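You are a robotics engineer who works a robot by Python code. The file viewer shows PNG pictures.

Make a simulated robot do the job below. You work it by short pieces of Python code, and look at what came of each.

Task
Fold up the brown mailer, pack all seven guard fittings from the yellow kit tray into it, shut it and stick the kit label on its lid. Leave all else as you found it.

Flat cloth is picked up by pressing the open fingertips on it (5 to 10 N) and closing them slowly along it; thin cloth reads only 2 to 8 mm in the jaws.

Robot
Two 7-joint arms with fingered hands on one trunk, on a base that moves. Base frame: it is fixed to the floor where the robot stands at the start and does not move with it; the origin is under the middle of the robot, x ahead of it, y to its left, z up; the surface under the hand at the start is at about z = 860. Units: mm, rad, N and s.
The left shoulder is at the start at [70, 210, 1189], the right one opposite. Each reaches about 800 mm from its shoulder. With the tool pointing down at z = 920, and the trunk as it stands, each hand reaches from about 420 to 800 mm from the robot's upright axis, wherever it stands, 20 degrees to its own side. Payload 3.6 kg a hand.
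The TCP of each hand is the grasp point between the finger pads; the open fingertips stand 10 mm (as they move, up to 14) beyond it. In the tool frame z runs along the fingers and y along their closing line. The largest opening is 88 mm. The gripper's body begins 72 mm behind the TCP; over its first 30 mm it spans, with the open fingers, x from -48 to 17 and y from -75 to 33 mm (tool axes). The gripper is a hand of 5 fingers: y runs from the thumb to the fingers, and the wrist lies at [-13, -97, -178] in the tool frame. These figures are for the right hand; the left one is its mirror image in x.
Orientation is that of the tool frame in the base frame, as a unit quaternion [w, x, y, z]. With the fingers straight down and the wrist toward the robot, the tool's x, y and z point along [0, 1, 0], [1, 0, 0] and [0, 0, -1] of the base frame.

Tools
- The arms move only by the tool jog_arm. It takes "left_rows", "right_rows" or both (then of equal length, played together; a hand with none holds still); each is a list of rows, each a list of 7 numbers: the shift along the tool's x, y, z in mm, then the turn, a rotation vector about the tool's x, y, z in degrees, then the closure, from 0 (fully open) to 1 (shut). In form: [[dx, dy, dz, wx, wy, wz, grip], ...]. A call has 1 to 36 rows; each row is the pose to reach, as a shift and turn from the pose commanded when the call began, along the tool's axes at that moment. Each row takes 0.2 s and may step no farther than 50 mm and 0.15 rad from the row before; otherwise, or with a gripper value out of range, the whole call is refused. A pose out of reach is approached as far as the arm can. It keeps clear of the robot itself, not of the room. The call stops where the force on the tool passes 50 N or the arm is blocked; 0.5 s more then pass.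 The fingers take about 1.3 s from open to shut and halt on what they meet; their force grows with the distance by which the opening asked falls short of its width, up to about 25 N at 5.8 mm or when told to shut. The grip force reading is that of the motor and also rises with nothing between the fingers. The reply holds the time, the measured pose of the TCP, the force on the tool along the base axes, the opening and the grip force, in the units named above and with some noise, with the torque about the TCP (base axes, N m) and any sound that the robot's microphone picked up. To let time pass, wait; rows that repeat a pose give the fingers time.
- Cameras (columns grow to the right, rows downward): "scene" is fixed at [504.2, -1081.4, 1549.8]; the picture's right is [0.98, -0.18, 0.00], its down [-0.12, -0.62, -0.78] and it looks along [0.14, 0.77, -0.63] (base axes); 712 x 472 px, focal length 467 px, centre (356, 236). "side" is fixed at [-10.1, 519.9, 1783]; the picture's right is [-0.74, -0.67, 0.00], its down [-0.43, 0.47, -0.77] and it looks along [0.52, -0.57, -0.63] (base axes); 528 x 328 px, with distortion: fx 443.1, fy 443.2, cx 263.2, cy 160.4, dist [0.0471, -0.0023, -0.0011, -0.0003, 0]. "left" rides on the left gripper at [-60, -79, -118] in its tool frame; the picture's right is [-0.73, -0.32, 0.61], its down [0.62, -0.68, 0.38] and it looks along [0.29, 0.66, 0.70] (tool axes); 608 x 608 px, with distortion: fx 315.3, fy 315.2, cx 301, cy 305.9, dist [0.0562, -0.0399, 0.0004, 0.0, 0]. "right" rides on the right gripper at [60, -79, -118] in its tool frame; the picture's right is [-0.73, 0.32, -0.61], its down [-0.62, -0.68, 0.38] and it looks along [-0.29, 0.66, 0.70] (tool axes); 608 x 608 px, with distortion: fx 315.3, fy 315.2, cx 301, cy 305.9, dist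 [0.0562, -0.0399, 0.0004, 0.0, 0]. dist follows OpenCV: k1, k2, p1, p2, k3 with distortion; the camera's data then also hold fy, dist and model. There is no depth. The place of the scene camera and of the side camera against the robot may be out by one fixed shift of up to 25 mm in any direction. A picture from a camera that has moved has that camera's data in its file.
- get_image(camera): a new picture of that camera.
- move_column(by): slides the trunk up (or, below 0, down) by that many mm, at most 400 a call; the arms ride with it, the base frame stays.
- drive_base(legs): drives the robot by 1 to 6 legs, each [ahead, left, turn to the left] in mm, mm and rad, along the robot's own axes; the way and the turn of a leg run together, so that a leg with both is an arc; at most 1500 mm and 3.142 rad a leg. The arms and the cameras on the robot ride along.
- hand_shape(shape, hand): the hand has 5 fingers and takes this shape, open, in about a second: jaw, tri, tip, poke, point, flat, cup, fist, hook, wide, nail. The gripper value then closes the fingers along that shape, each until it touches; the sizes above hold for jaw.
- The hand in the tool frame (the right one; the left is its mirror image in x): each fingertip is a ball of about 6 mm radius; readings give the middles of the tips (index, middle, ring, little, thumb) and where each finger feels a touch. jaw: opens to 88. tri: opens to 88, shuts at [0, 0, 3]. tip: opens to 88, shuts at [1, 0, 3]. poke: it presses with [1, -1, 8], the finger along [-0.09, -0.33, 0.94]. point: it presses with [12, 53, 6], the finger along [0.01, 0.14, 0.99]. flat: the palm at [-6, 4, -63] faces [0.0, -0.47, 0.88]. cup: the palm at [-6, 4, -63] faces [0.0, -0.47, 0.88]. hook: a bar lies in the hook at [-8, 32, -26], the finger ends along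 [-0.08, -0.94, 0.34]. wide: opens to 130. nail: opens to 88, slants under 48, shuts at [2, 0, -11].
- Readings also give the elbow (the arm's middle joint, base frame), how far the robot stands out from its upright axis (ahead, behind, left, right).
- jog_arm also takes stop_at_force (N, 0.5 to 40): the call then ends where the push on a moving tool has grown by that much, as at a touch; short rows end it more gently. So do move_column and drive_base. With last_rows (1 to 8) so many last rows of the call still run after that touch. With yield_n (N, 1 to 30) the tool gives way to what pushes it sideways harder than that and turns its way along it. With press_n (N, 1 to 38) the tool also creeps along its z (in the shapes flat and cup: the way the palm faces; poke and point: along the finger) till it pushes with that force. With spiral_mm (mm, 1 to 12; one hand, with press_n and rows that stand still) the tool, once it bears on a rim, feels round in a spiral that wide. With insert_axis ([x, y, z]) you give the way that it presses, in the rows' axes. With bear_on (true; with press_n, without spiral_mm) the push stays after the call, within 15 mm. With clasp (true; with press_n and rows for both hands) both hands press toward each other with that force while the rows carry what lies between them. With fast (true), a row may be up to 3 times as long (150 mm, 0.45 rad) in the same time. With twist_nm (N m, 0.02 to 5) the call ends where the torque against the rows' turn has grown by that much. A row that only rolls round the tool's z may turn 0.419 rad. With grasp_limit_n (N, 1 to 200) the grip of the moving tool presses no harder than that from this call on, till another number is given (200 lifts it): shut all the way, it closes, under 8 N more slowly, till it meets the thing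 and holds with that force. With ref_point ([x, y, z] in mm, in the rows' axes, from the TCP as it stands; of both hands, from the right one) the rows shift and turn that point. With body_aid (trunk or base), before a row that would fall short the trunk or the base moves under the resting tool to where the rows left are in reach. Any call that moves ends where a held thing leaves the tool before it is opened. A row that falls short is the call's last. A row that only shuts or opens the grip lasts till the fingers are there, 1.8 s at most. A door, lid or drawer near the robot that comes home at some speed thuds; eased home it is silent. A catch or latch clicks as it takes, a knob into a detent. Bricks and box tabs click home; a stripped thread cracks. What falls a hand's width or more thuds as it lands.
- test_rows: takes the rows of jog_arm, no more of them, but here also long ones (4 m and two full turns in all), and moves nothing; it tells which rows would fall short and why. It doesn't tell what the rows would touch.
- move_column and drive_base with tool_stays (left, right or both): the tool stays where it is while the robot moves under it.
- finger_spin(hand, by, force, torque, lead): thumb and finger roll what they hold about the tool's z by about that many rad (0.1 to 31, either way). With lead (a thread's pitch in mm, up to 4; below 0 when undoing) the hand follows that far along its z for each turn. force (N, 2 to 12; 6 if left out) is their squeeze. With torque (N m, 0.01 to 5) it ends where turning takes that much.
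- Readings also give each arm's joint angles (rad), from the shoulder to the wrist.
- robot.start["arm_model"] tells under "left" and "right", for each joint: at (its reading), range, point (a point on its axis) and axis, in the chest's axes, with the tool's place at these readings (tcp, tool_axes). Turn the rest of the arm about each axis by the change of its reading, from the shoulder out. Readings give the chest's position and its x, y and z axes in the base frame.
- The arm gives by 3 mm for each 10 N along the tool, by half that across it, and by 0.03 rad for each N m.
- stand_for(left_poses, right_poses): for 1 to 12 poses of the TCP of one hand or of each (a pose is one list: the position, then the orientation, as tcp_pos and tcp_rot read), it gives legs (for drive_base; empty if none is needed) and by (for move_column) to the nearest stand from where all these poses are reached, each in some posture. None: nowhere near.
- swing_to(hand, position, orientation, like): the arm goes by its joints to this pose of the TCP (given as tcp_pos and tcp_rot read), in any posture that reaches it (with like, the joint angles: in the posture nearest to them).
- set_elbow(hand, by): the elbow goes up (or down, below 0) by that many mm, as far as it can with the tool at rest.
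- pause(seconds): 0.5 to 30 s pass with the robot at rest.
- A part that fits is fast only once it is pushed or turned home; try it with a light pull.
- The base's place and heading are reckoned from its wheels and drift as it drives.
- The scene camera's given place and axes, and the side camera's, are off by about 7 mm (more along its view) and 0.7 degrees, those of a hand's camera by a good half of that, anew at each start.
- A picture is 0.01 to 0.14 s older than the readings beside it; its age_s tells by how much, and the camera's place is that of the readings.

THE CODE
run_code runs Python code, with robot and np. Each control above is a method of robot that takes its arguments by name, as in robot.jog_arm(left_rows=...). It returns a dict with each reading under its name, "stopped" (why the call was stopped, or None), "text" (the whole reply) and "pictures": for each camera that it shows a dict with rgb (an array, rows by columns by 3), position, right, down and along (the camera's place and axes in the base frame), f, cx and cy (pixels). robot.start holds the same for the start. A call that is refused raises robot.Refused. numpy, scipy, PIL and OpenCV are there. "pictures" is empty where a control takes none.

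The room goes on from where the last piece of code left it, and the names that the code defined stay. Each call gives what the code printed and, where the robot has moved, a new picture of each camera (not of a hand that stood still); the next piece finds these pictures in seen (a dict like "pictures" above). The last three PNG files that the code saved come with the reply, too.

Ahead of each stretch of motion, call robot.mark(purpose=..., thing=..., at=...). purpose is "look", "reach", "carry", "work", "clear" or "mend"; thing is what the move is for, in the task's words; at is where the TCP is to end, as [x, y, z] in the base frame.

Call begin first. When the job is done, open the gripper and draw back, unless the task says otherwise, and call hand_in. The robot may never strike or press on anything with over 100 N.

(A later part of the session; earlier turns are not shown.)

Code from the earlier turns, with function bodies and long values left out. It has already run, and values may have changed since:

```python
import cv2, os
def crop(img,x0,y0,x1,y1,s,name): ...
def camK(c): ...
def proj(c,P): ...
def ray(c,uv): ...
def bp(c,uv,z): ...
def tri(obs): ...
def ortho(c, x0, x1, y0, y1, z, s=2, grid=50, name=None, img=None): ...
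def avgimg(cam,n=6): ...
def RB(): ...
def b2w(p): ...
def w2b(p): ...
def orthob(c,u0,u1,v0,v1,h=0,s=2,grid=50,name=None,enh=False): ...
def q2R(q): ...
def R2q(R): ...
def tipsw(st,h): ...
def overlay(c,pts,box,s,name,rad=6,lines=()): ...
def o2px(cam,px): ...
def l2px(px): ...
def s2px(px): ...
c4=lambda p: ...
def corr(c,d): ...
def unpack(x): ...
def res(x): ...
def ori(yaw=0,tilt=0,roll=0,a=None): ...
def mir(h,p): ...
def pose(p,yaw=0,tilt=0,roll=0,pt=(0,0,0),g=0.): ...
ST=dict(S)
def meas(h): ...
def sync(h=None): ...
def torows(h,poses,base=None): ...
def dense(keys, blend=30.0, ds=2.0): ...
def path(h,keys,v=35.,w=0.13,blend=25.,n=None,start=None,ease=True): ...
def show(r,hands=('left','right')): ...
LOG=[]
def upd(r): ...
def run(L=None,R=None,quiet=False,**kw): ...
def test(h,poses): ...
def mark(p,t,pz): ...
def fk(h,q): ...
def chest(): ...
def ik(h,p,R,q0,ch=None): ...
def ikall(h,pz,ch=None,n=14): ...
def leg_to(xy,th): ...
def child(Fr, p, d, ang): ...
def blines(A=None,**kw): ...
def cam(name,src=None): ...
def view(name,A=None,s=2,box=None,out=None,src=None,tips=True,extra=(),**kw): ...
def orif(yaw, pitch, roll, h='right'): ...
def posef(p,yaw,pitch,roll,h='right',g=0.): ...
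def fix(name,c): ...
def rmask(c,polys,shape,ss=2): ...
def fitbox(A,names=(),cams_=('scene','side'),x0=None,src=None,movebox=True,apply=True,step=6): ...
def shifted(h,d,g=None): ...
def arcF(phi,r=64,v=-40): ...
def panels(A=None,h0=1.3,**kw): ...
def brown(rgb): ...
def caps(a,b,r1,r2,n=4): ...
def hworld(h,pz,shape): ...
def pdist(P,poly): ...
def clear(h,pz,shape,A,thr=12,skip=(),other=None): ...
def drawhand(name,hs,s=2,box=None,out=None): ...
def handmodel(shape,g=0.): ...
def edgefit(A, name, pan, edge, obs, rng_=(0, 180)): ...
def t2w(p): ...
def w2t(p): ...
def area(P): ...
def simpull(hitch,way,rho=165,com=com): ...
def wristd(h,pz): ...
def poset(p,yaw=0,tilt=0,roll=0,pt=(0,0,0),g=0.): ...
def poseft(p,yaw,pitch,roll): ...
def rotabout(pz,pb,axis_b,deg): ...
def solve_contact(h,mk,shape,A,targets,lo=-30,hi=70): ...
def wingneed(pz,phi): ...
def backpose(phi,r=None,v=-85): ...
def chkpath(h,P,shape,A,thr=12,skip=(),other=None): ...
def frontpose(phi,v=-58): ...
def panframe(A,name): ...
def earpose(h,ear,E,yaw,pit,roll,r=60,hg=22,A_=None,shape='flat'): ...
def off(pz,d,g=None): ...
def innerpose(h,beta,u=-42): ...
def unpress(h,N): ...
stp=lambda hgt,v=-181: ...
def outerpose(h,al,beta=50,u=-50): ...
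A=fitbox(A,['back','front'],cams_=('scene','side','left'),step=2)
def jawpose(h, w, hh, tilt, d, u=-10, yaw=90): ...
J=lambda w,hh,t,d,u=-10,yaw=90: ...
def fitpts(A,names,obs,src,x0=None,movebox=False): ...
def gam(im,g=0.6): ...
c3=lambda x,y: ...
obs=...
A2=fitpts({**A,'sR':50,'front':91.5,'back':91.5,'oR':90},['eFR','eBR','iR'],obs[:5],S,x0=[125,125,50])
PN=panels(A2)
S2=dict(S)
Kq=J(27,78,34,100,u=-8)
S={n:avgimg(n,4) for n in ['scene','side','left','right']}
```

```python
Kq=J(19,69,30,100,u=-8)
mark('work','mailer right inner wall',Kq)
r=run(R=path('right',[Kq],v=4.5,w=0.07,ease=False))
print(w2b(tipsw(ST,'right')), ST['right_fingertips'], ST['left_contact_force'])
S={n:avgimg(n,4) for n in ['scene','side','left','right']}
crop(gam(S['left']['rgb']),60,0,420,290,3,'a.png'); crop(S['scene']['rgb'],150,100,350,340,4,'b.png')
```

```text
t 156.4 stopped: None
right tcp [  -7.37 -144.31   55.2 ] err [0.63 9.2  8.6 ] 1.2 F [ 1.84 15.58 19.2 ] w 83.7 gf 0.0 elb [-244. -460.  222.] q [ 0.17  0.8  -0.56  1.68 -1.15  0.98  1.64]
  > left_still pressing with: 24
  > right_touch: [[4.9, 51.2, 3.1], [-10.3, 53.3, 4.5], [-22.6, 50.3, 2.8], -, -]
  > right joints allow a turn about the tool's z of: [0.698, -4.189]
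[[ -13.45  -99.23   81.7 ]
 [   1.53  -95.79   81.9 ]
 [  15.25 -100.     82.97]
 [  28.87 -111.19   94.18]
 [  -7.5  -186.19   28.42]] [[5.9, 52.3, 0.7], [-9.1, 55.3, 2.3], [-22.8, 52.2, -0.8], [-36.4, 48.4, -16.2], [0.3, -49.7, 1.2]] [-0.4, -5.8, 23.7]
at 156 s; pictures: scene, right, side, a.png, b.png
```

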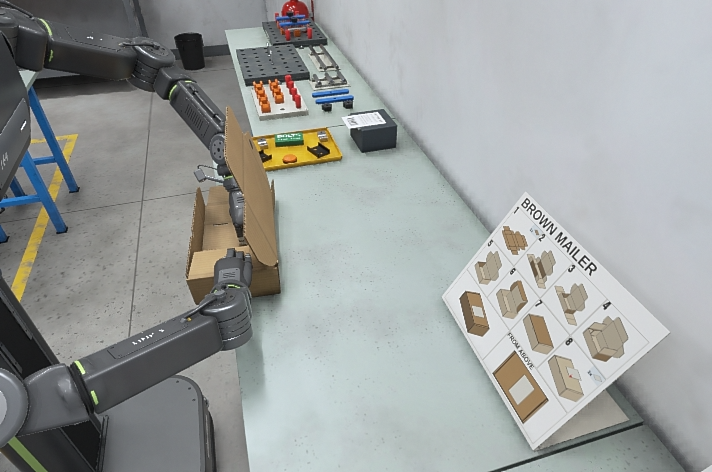

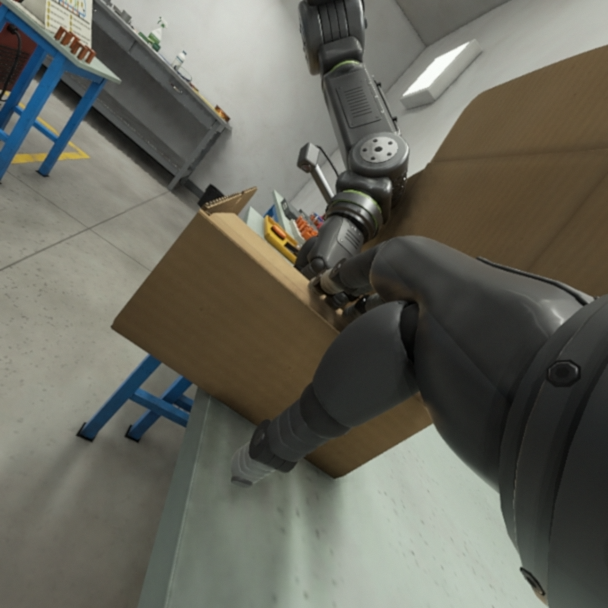

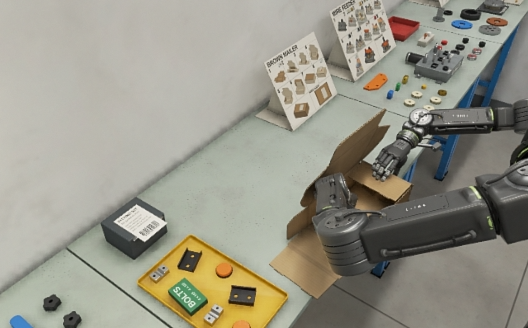

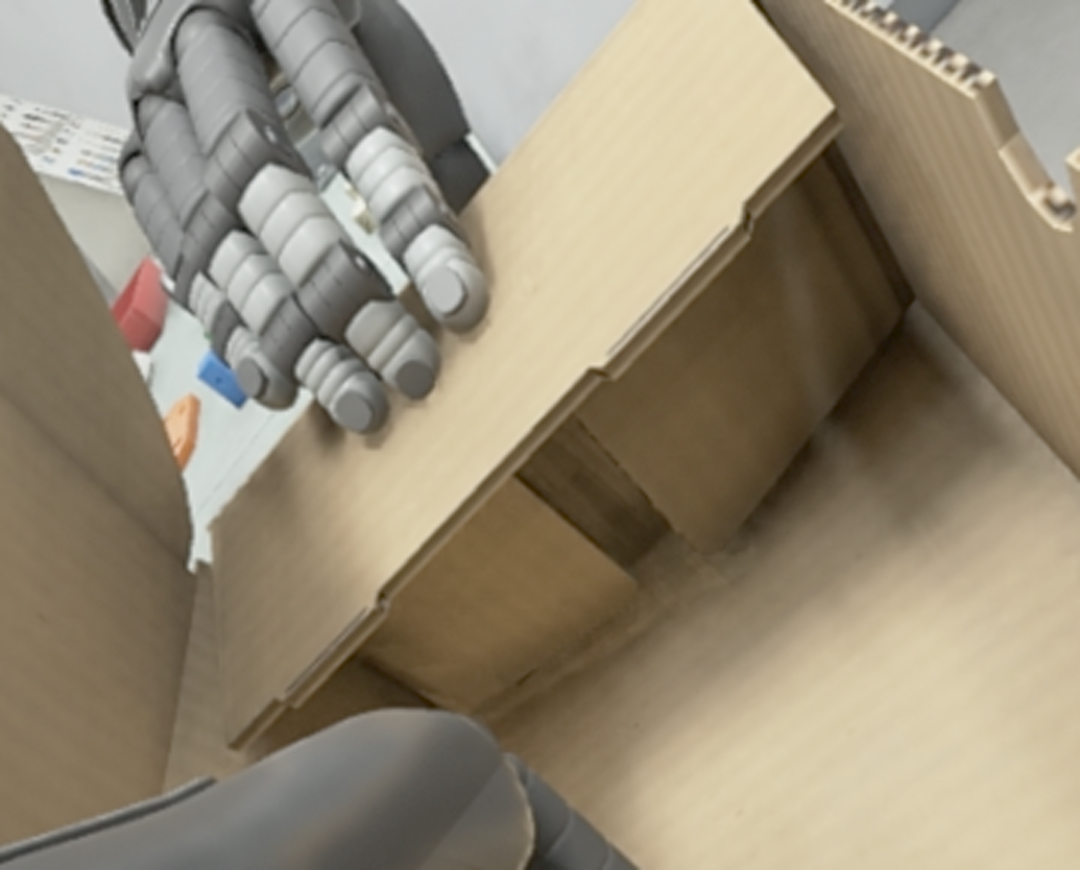

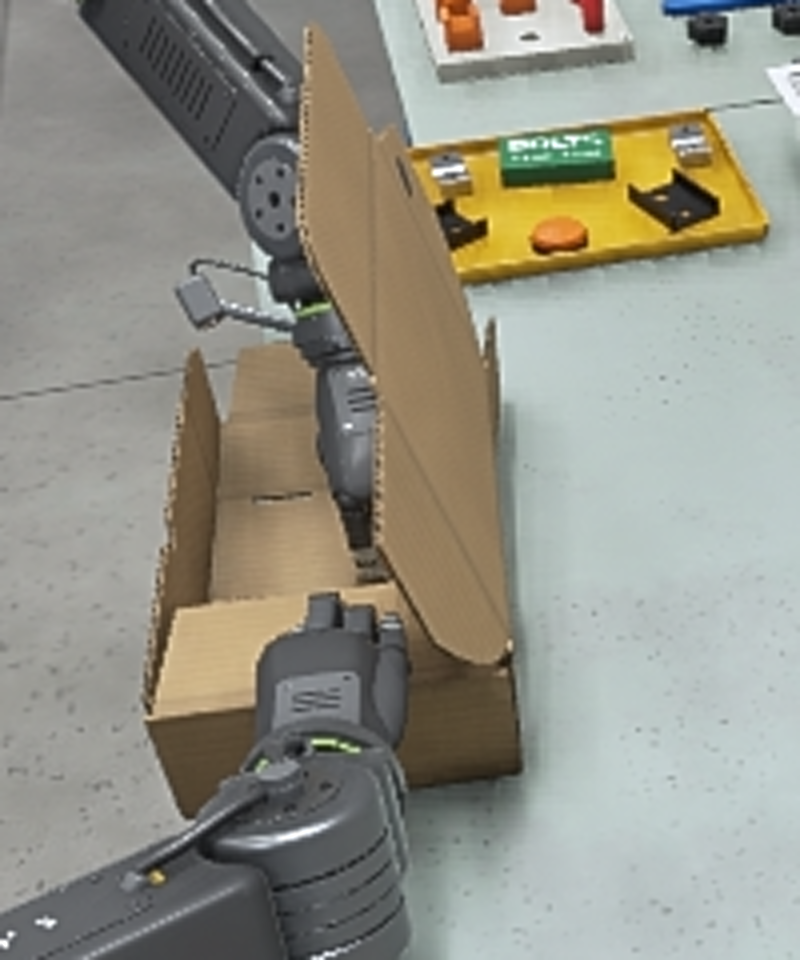

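```python
S={n:avgimg(n,8) for n in ['scene','side','left','right']}
obs=[('left','eFR',1,c3(703,553)),('left','eBR',1,c3(637,585)),('left','iR',1,c3(838,112)),('left','iR',2,c3(228,747)),('left','iR',3,c3(208,525)),('left','base',0,c3(917,300)),('left','back',1,c3(195,565))]
A2=fitpts({**A,'sR':60,'front':89,'back':89},['front','back','eFR','eBR','oR','sR','iR'],obs,S,x0=[89,89,110,110,80,60,50])
PN=panels(A2)
for k in ('oR','iR','eFR','eBR'): print(k,PN[k].round().tolist())
S2=dict(S); S2['left']=dict(S['left'],rgb=gam(S['left']['rgb'],0.5))
view('left',A2,2.5,box=(60,0,420,290),src=S2,out='a.png')
im=S['left']['rgb'].astype(float); bl=cv2.GaussianBlur(im,(0,0),8); crop(np.clip(128+(im-bl)*6,0,255).astype(np.uint8),150,70,390,260,5,'b.png')
crop(S['right']['rgb'],90,170,350,400,4,'c.png')
```

```text
{'front': np.float64(88.0), 'back': np.float64(85.9), 'eFR': np.float64(110.2), 'eBR': np.float64(107.2), 'oR': np.float64(82.5), 'sR': np.float64(108.3), 'iR': np.float64(-3.7)}
[[0.0, 0.0], [0.6, 0.0], [3.6, -1.9], [0.5, 0.4], [0.8, -1.4], [3.3, -3.2], [-3.1, -0.9]]
oR [[-82.0, -128.0, 1.0], [-82.0, -138.0, 81.0], [82.0, -138.0, 81.0], [82.0, -128.0, 1.0]]
iR [[-78.0, -132.0, 80.0], [-76.0, -55.0, 71.0], [76.0, -55.0, 71.0], [78.0, -132.0, 80.0]]
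eFR [[-82.0, -126.0, 4.0], [-9.0, -99.0, 7.0], [-11.0, -99.0, 66.0], [-33.0, -107.0, 77.0], [-85.0, -126.0, 78.0]]
eBR [[82.0, -126.0, 4.0], [8.0, -103.0, 10.0], [13.0, -103.0, 68.0], [35.0, -109.0, 79.0], [88.0, -126.0, 78.0]]
at 156 s; pictures: a.png, b.png, c.png
```

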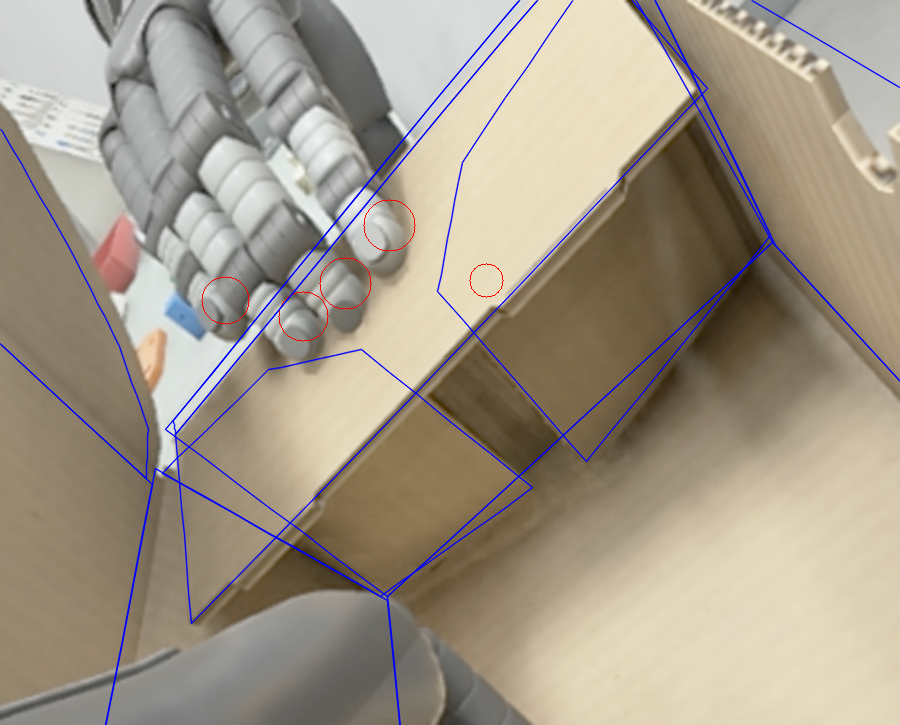

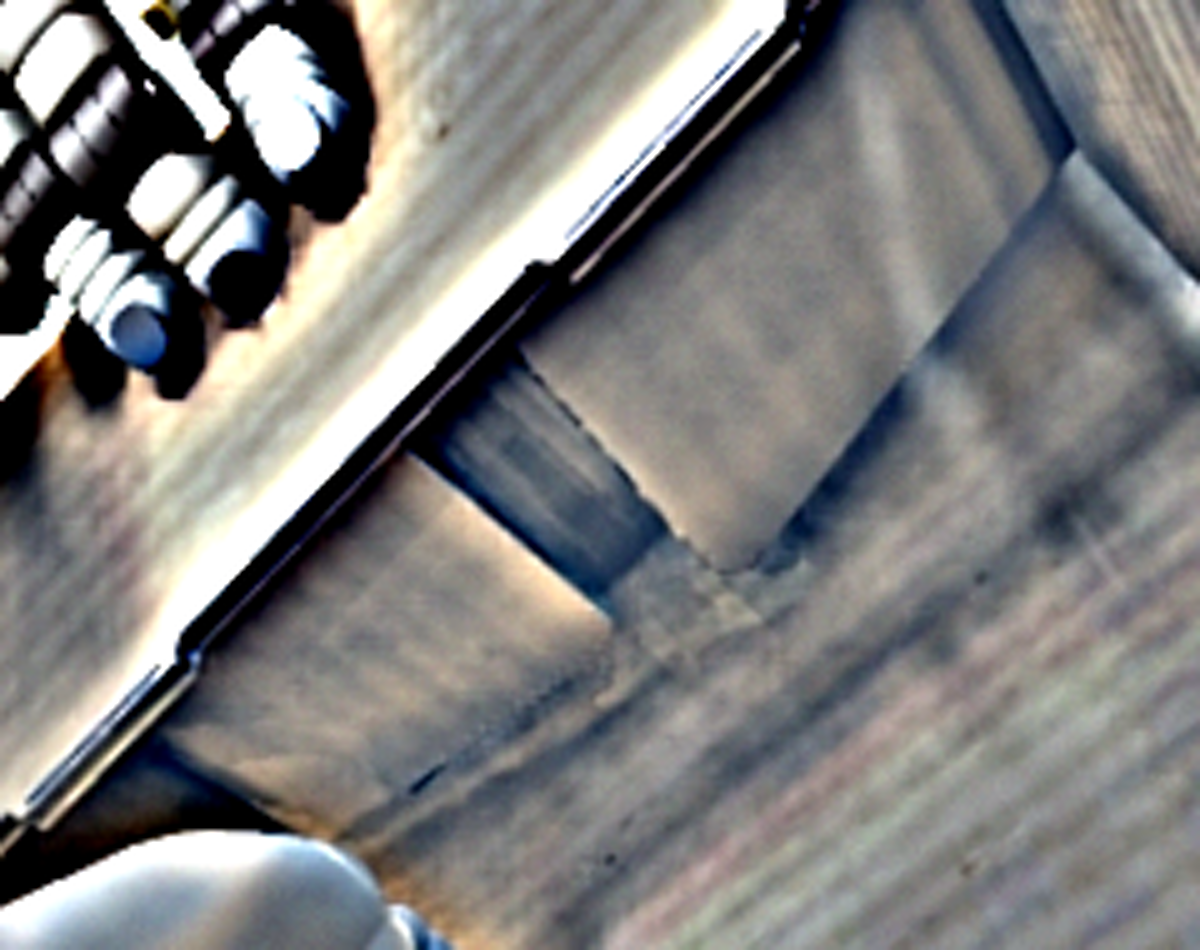

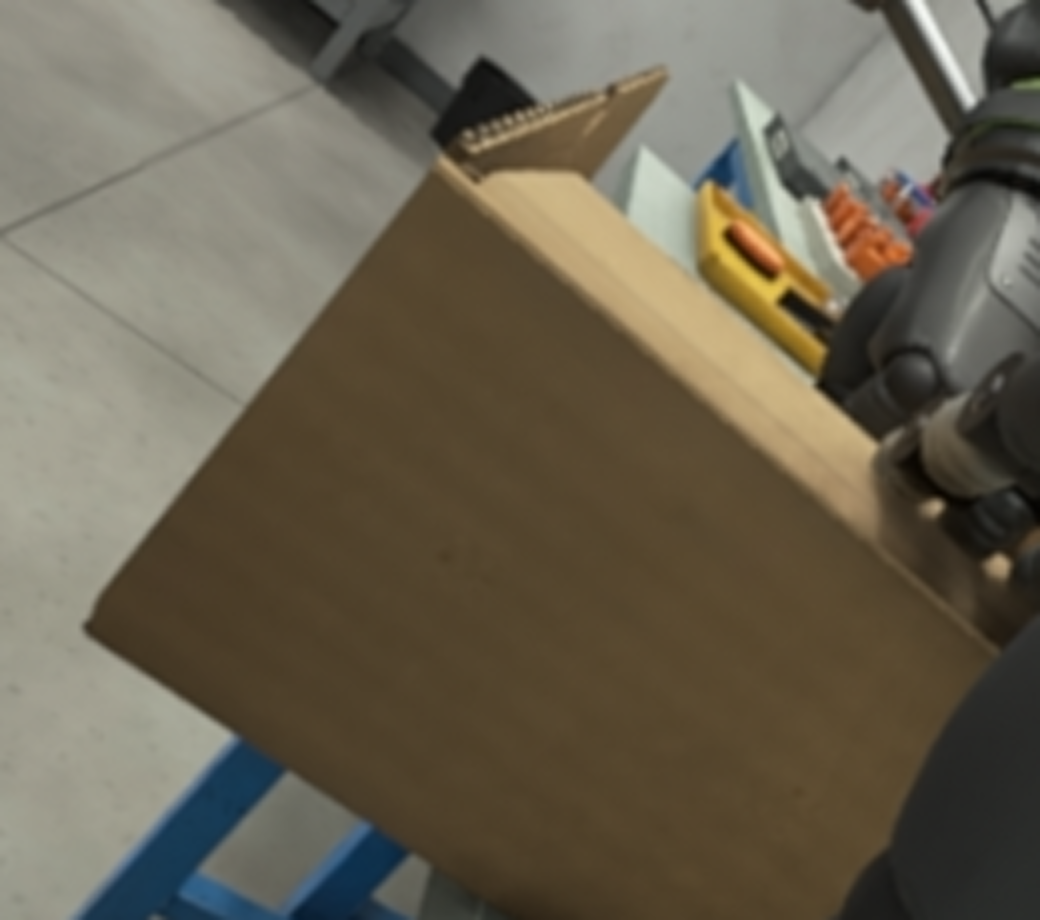

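```python
Kq=J(36,68,30,100,u=-8)
r=run(R=path('right',[J(28,74,30,100,u=-8),Kq],v=5,w=0.07,blend=4,ease=False))
print(w2b(tipsw(ST,'right')), ST['right_fingertips'], ST['left_contact_force'])
S={n:avgimg(n,4) for n in ['scene','side','left','right']}
crop(gam(S['left']['rgb']),60,0,420,290,3,'a.png'); crop(S['scene']['rgb'],150,100,350,340,4,'b.png')
```

```text
t 157.8 stopped: None
right tcp [  -6.48 -133.81   55.3 ] err [1.52 2.69 9.7 ] 2.2 F [ 0.4  0.2 26.9] w 85.5 gf 0.1 elb [-237. -452.  220.] q [ 0.18  0.78 -0.58  1.69 -1.17  0.96  1.65]
  > left_still pressing with: 24
  > right_touch: [[5.0, 43.7, 5.7], [-8.9, 45.9, 8.9], -, -, -]
  > right joints allow a turn about the tool's z of: [0.873, -4.189]
[[ -11.88  -94.31   77.16]
 [   2.32  -93.05   77.53]
 [  15.99  -91.62   81.2 ]
 [  29.64 -101.38   94.97]
 [  -6.54 -175.25   27.83]] [[5.2, 45.1, 2.5], [-9.0, 46.3, 2.9], [-22.7, 49.4, 0.6], [-36.4, 48.4, -16.2], [0.3, -49.7, 1.2]] [2.1, -1.8, 22.2]
at 158 s; pictures: scene, right, side, a.png, b.png
```

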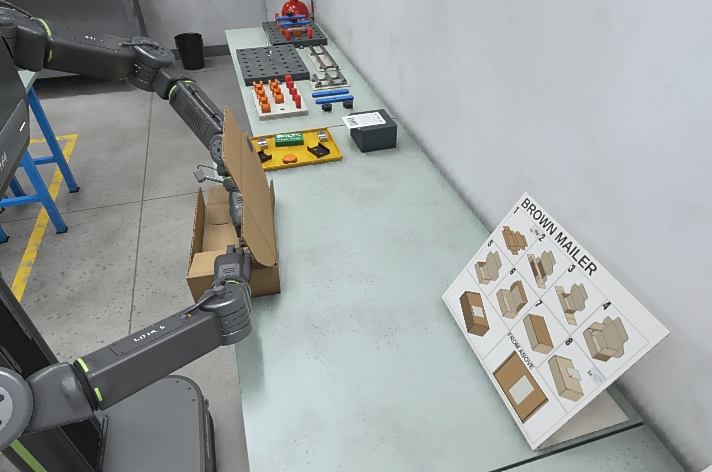

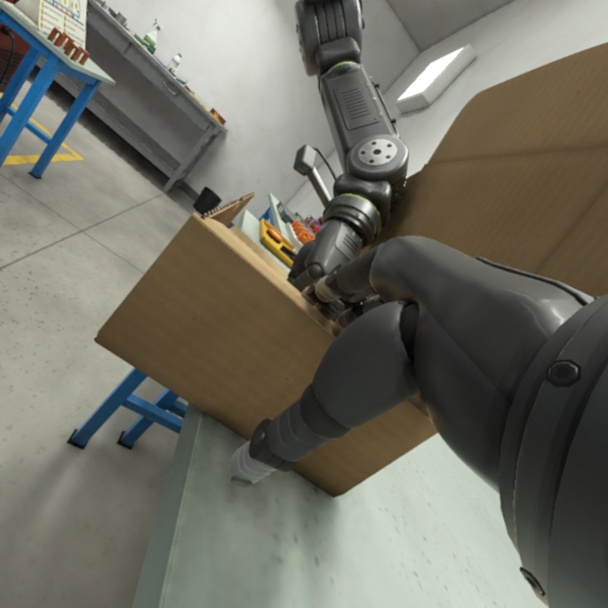

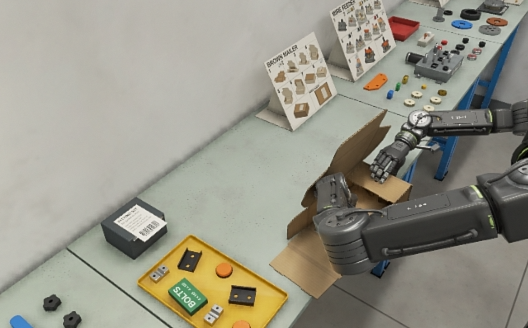

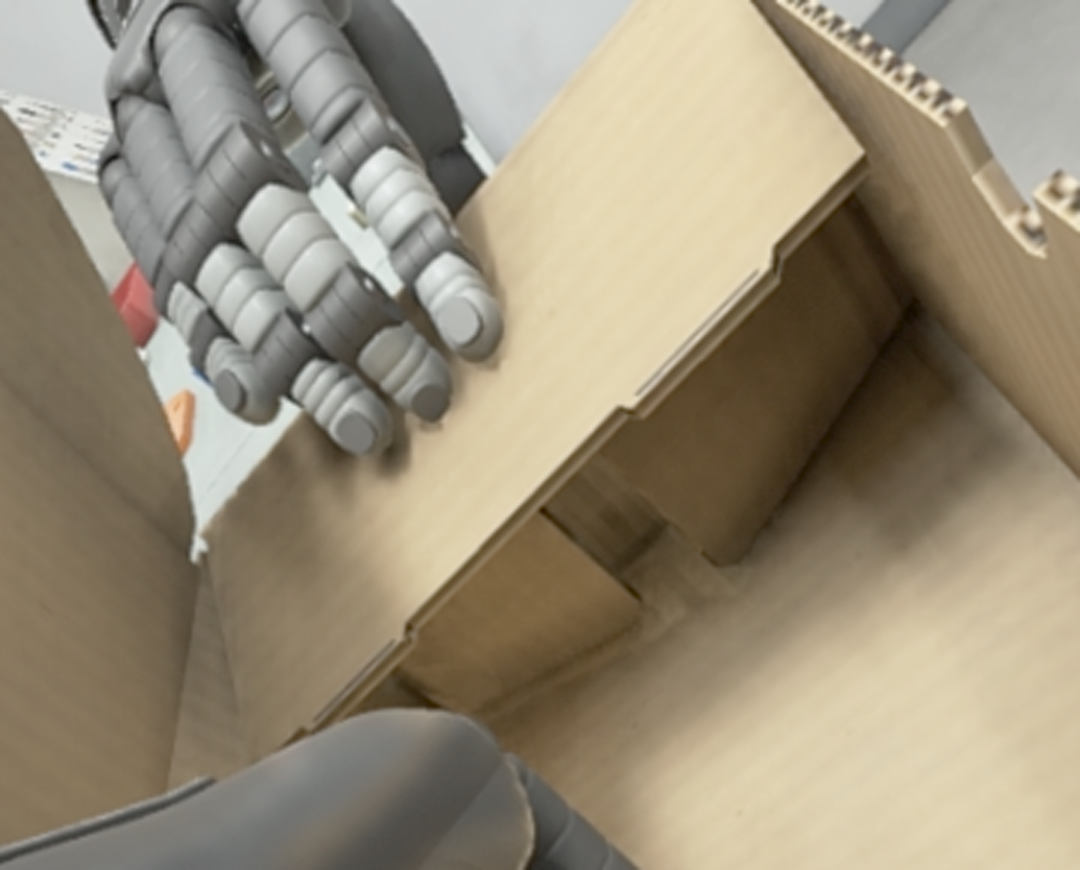

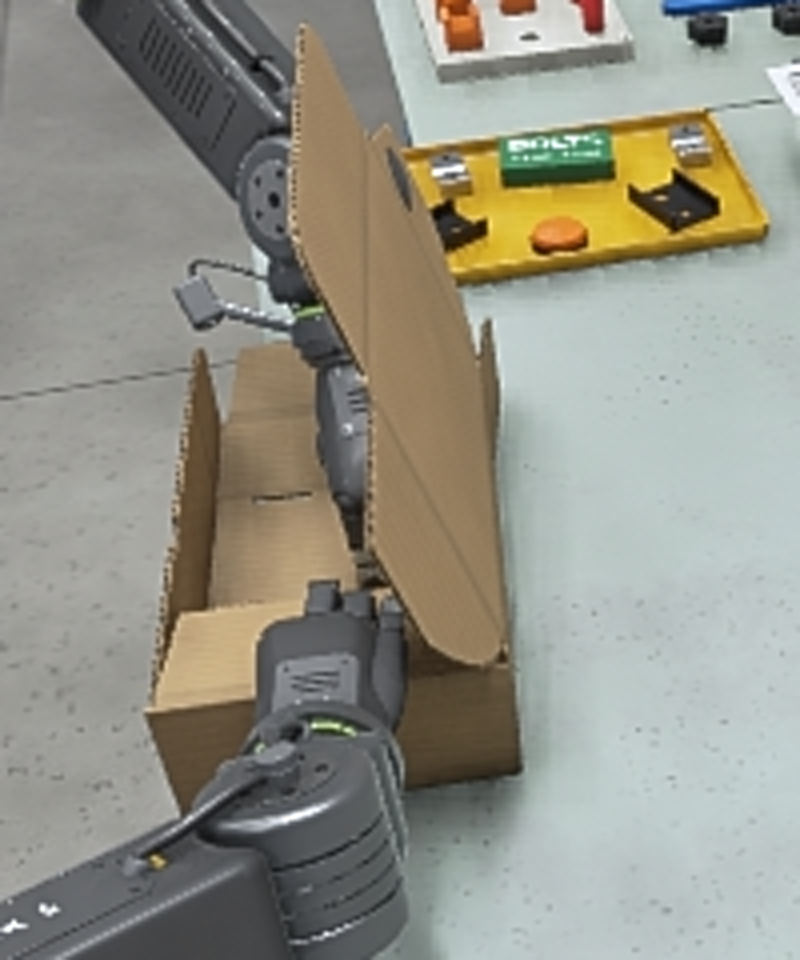

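```python
Kq=J(39,82,32,100,u=-7)
r=run(R=path('right',[J(33,80,31,100,u=-7),Kq],v=5,w=0.07,blend=3,ease=False))
print(w2b(tipsw(ST,'right')), ST['right_fingertips'], ST['left_contact_force'])
S={n:avgimg(n,4) for n in ['scene','side','left','right']}
crop(gam(S['left']['rgb']),60,0,420,290,3,'a.png'); crop(S['scene']['rgb'],150,100,350,340,4,'b.png')
```

```text
t 159.3 stopped: None
right tcp [  -6.35 -130.91   59.3 ] err [0.65 1.78 1.25] 0.3 F [-0.79  1.41  5.7 ] w 85.6 gf 0.1 elb [-237. -454.  218.] q [ 0.19  0.78 -0.58  1.7  -1.17  0.96  1.67]
  > left_still pressing with: 24
  > right_touch: [-, [-8.7, 40.1, 8.1], -, -, -]
  > right joints allow a turn about the tool's z of: [0.873, -4.189]
[[ -11.42  -92.55   79.04]
 [   2.48  -93.25   77.44]
 [  16.25  -89.39   85.68]
 [  29.83  -98.46   98.9 ]
 [  -6.45 -172.35   31.83]] [[4.9, 43.0, 3.7], [-9.0, 41.5, 4.7], [-22.8, 49.1, -0.2], [-36.4, 48.4, -16.2], [0.3, -49.7, 1.2]] [-0.5, -1.3, 24.0]
at 160 s; pictures: scene, side, a.png, b.png
```

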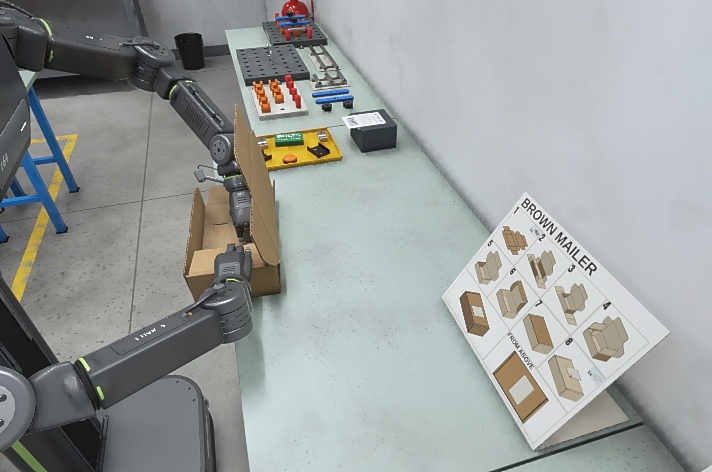

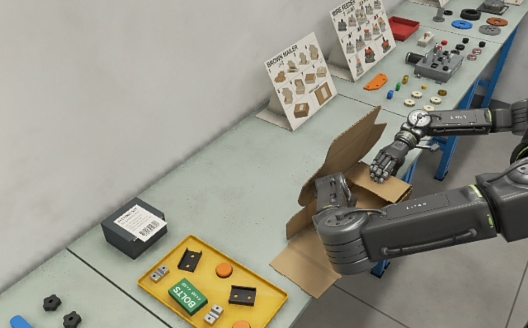

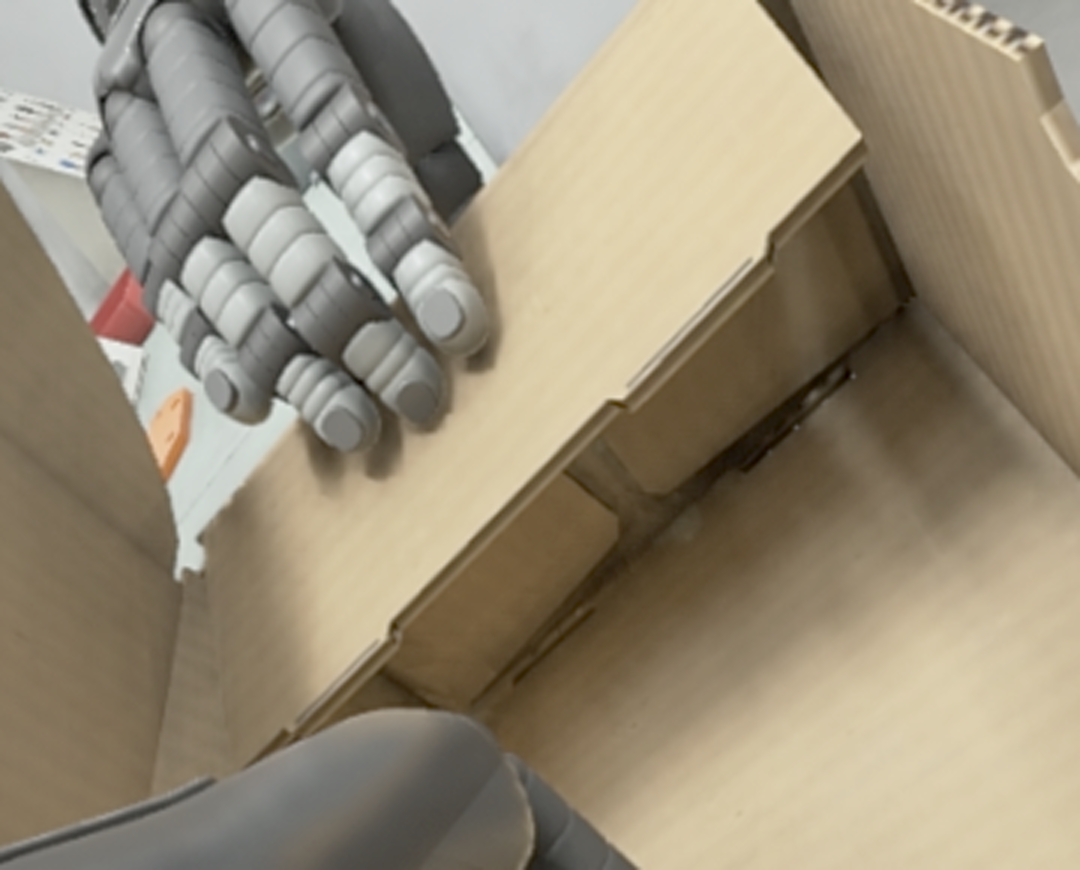

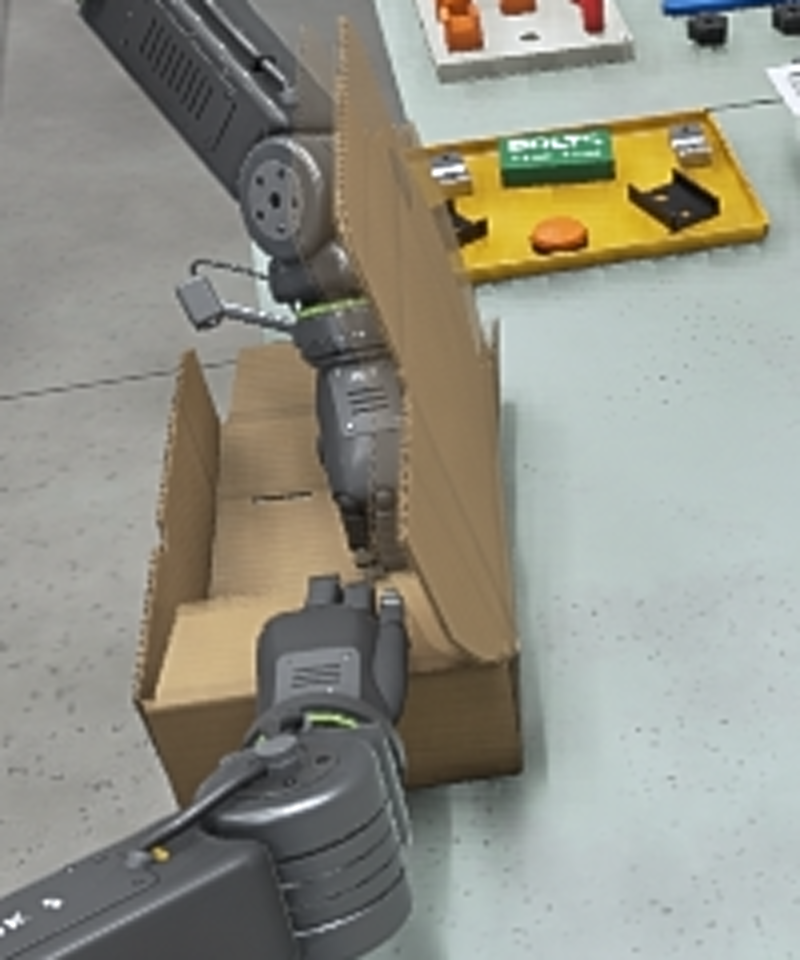

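```python
Kq=J(25,45,8,36,u=-7)
mark('work','mailer right inner wall',Kq)
r=run(R=path('right',[J(39,69,28,90,u=-7),J(35,56,18,56,u=-7),Kq],v=9,w=0.08,blend=5,ease=False),stop_at_force=20)
print(w2b(tipsw(ST,'right')), ST['right_fingertips'], ST['left_contact_force'])
S={n:avgimg(n,2) for n in ['scene','side','left','right']}
crop(gam(S['left']['rgb']),60,0,420,290,3,'a.png'); crop(S['scene']['rgb'],150,100,350,340,4,'b.png')
```

```text
t 162.3 stopped: None
right tcp [  -5.95 -119.62   46.1 ] err [1.05 1.33 0.63] 0.3 F [-0.2  0.4  2.6] w 73.1 gf 5.1 elb [-192. -452.  238.] q [ 0.43  0.8  -0.85  1.85 -1.73  0.97  2.26]
  > left_still pressing with: 24
  > right_touch: [[4.6, 36.0, 5.9], -, -, -, -]
  > right joints allow a turn about the tool's z of: [1.047, -4.712]
[[ -11.05  -80.9    48.44]
 [   2.93  -77.53   48.74]
 [  17.01  -76.16   51.79]
 [  29.12  -83.99   62.84]
 [  -6.55 -154.67   37.49]] [[4.9, 38.7, 3.0], [-9.1, 42.0, 3.2], [-23.2, 43.7, 0.4], [-35.3, 37.4, -11.6], [0.8, -35.9, 3.7]] [-2.3, -2.7, 24.3]
at 166 s; pictures: scene, right, side, a.png, b.png
```

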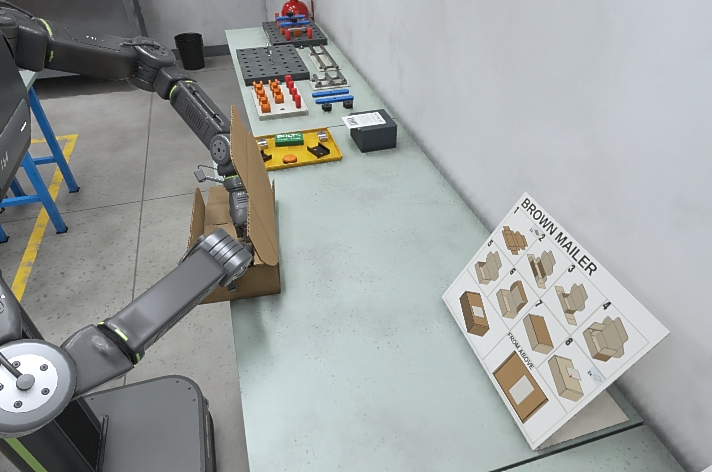

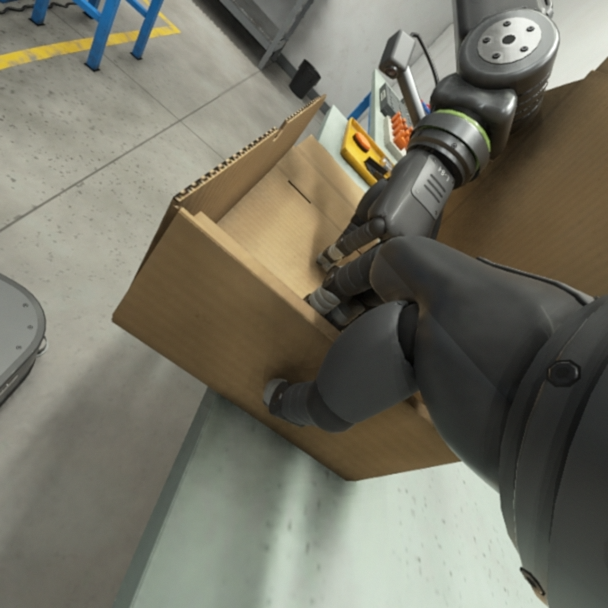

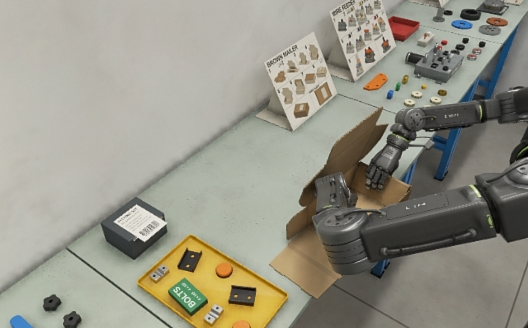

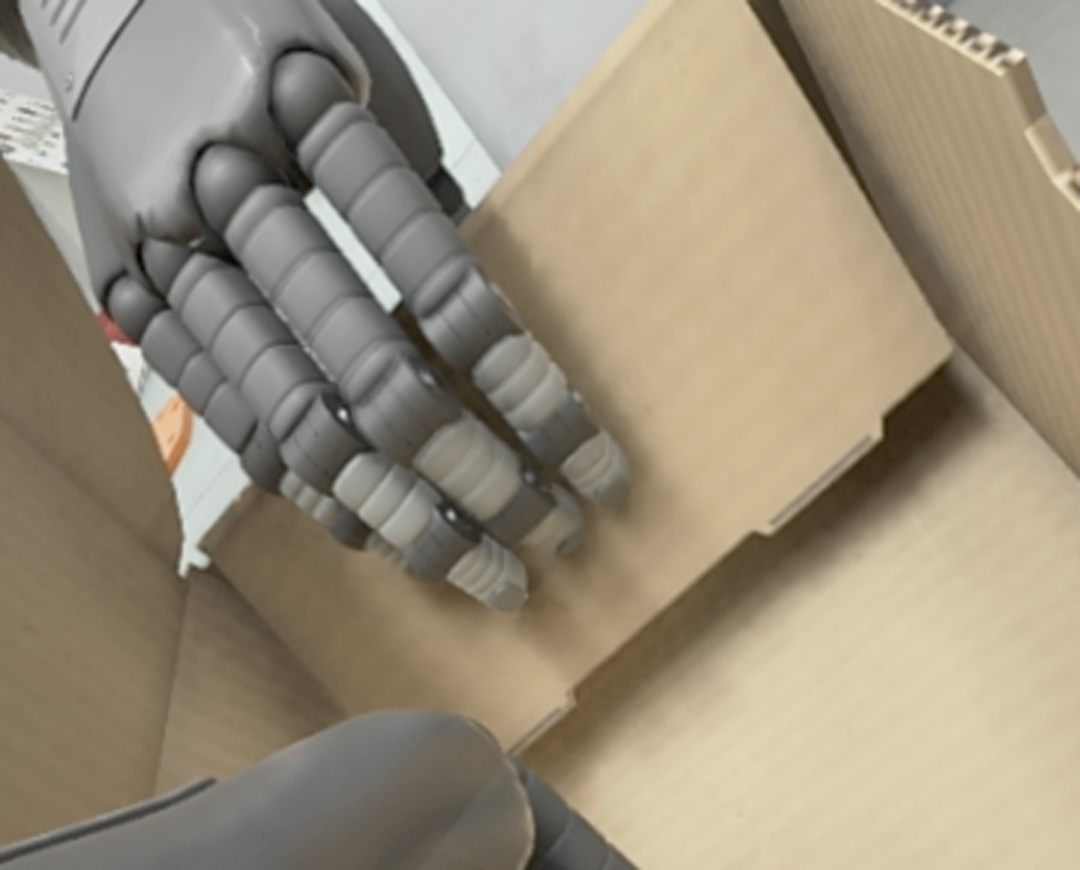

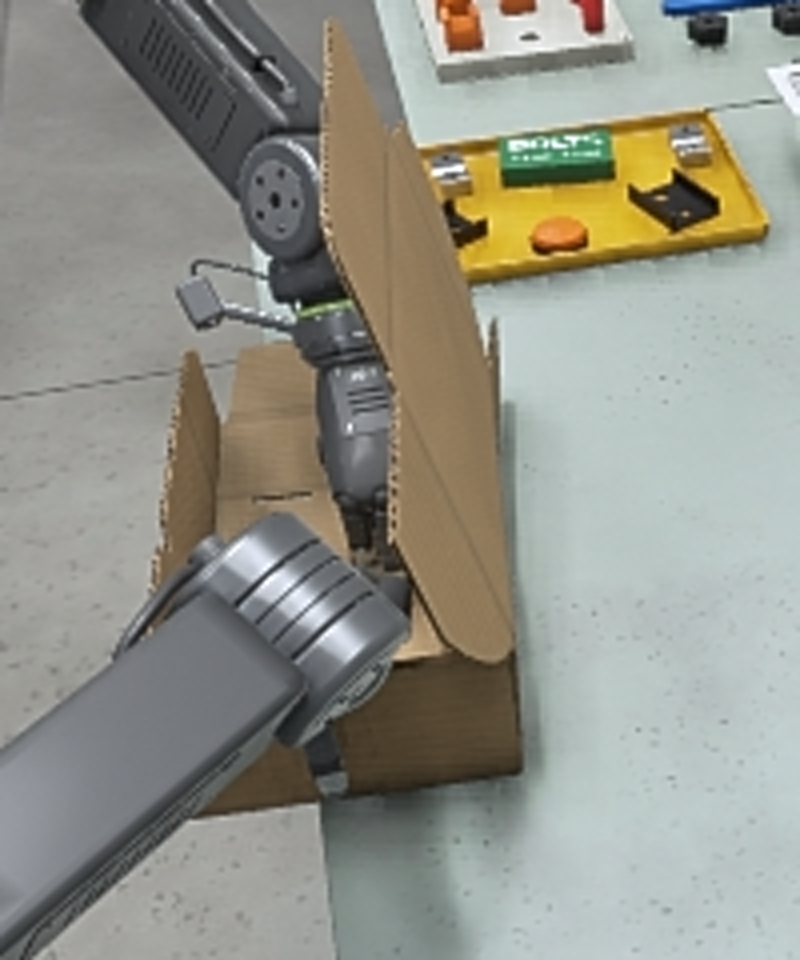

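```python
r=robot.get_image(camera='left'); upd(r); show(r)
print(w2b(tipsw(ST,'right')), ST['right_fingertips'])
print([ (l.get('time_s'),l.get('right_width'),l.get('right_grasp_force')) for l in LOG[-4:]])
crop(gam(r['pictures']['left']['rgb']),60,0,420,290,3,'a.png')
```

```text
t None stopped: None
left tcp [11.42 36.44 11.  ] err [-0.41 -0.7   0.3 ] 0.0 F [-2.32 -2.68 24.3 ] w 0.0 gf 24.4 elb [-155.  339.  313.] q [ 1.09  0.62 -1.71  1.6   1.56 -0.65 -0.71]
right tcp [  -5.95 -119.62   46.1 ] err [1.05 1.33 0.63] 0.3 F [-0.2  0.4  2.6] w 73.1 gf 5.1 elb [-192. -452.  238.] q [ 0.43  0.8  -0.85  1.85 -1.73  0.97  2.26]
  > taken
[[ -11.05  -80.9    48.44]
 [   2.93  -77.53   48.74]
 [  17.01  -76.16   51.79]
 [  29.12  -83.99   62.84]
 [  -6.55 -154.67   37.49]] [[4.9, 38.7, 3.0], [-9.1, 42.0, 3.2], [-23.2, 43.7, 0.4], [-35.3, 37.4, -11.6], [0.8, -35.9, 3.7]]
[(157.8, 85.5, 0.1), (159.3, 85.6, 0.1), (162.3, 73.1, 5.1), (None, None, None)]
at 167 s; pictures: a.png
```

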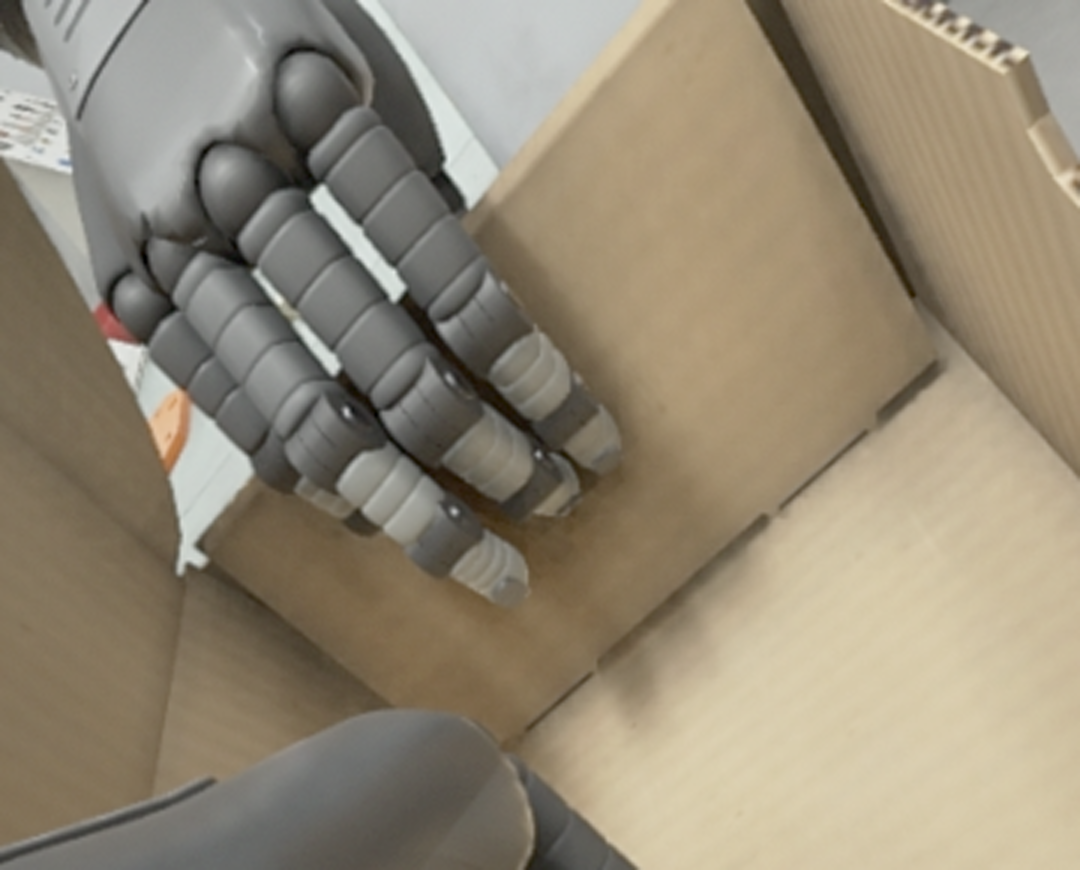

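```python
Kp=pose([-7,-125.0,44],90,0,0,g=1.)
r=run(R=path('right',[Kp],v=3,w=0.04,n=6,ease=False),grasp_limit_n=200)
print(w2b(tipsw(ST,'right')), ST['right_fingertips'], ST['left_contact_force'])
S={n:avgimg(n,2) for n in ['scene','side','left','right']}
crop(gam(S['left']['rgb']),60,0,420,290,3,'a.png'); crop(S['scene']['rgb'],150,100,350,340,4,'b.png')
```

```text
t 168.7 stopped: None
right tcp [  -7.36 -120.8    44.4 ] err [-0.36  4.2   0.4 ] 0.6 F [0.31 1.   2.7 ] w 16.7 gf 25.2 elb [-180. -441.  238.] q [ 0.49  0.78 -0.9   1.88 -1.87  1.06  2.4 ]
  > left_still pressing with: 24
  > right_touch: [[3.9, 12.7, 4.3], [-9.3, 13.4, 4.8], -, [-36.2, 8.1, -9.1], [-0.3, -10.1, 2.1]]
  > right joints allow a turn about the tool's z of: [0.873, -4.887]
[[ -10.53 -106.5    41.3 ]
 [   1.47 -104.73   41.26]
 [  14.41  -96.4    45.48]
 [  29.03 -108.4    55.55]
 [  -7.29 -133.79   42.3 ]] [[3.1, 14.3, 3.2], [-8.9, 16.0, 3.3], [-21.9, 24.3, -0.8], [-36.5, 12.3, -10.9], [0.0, -13.0, 2.0]] [-1.2, -2.3, 24.8]
at 169 s; pictures: scene, right, side, a.png, b.png
```

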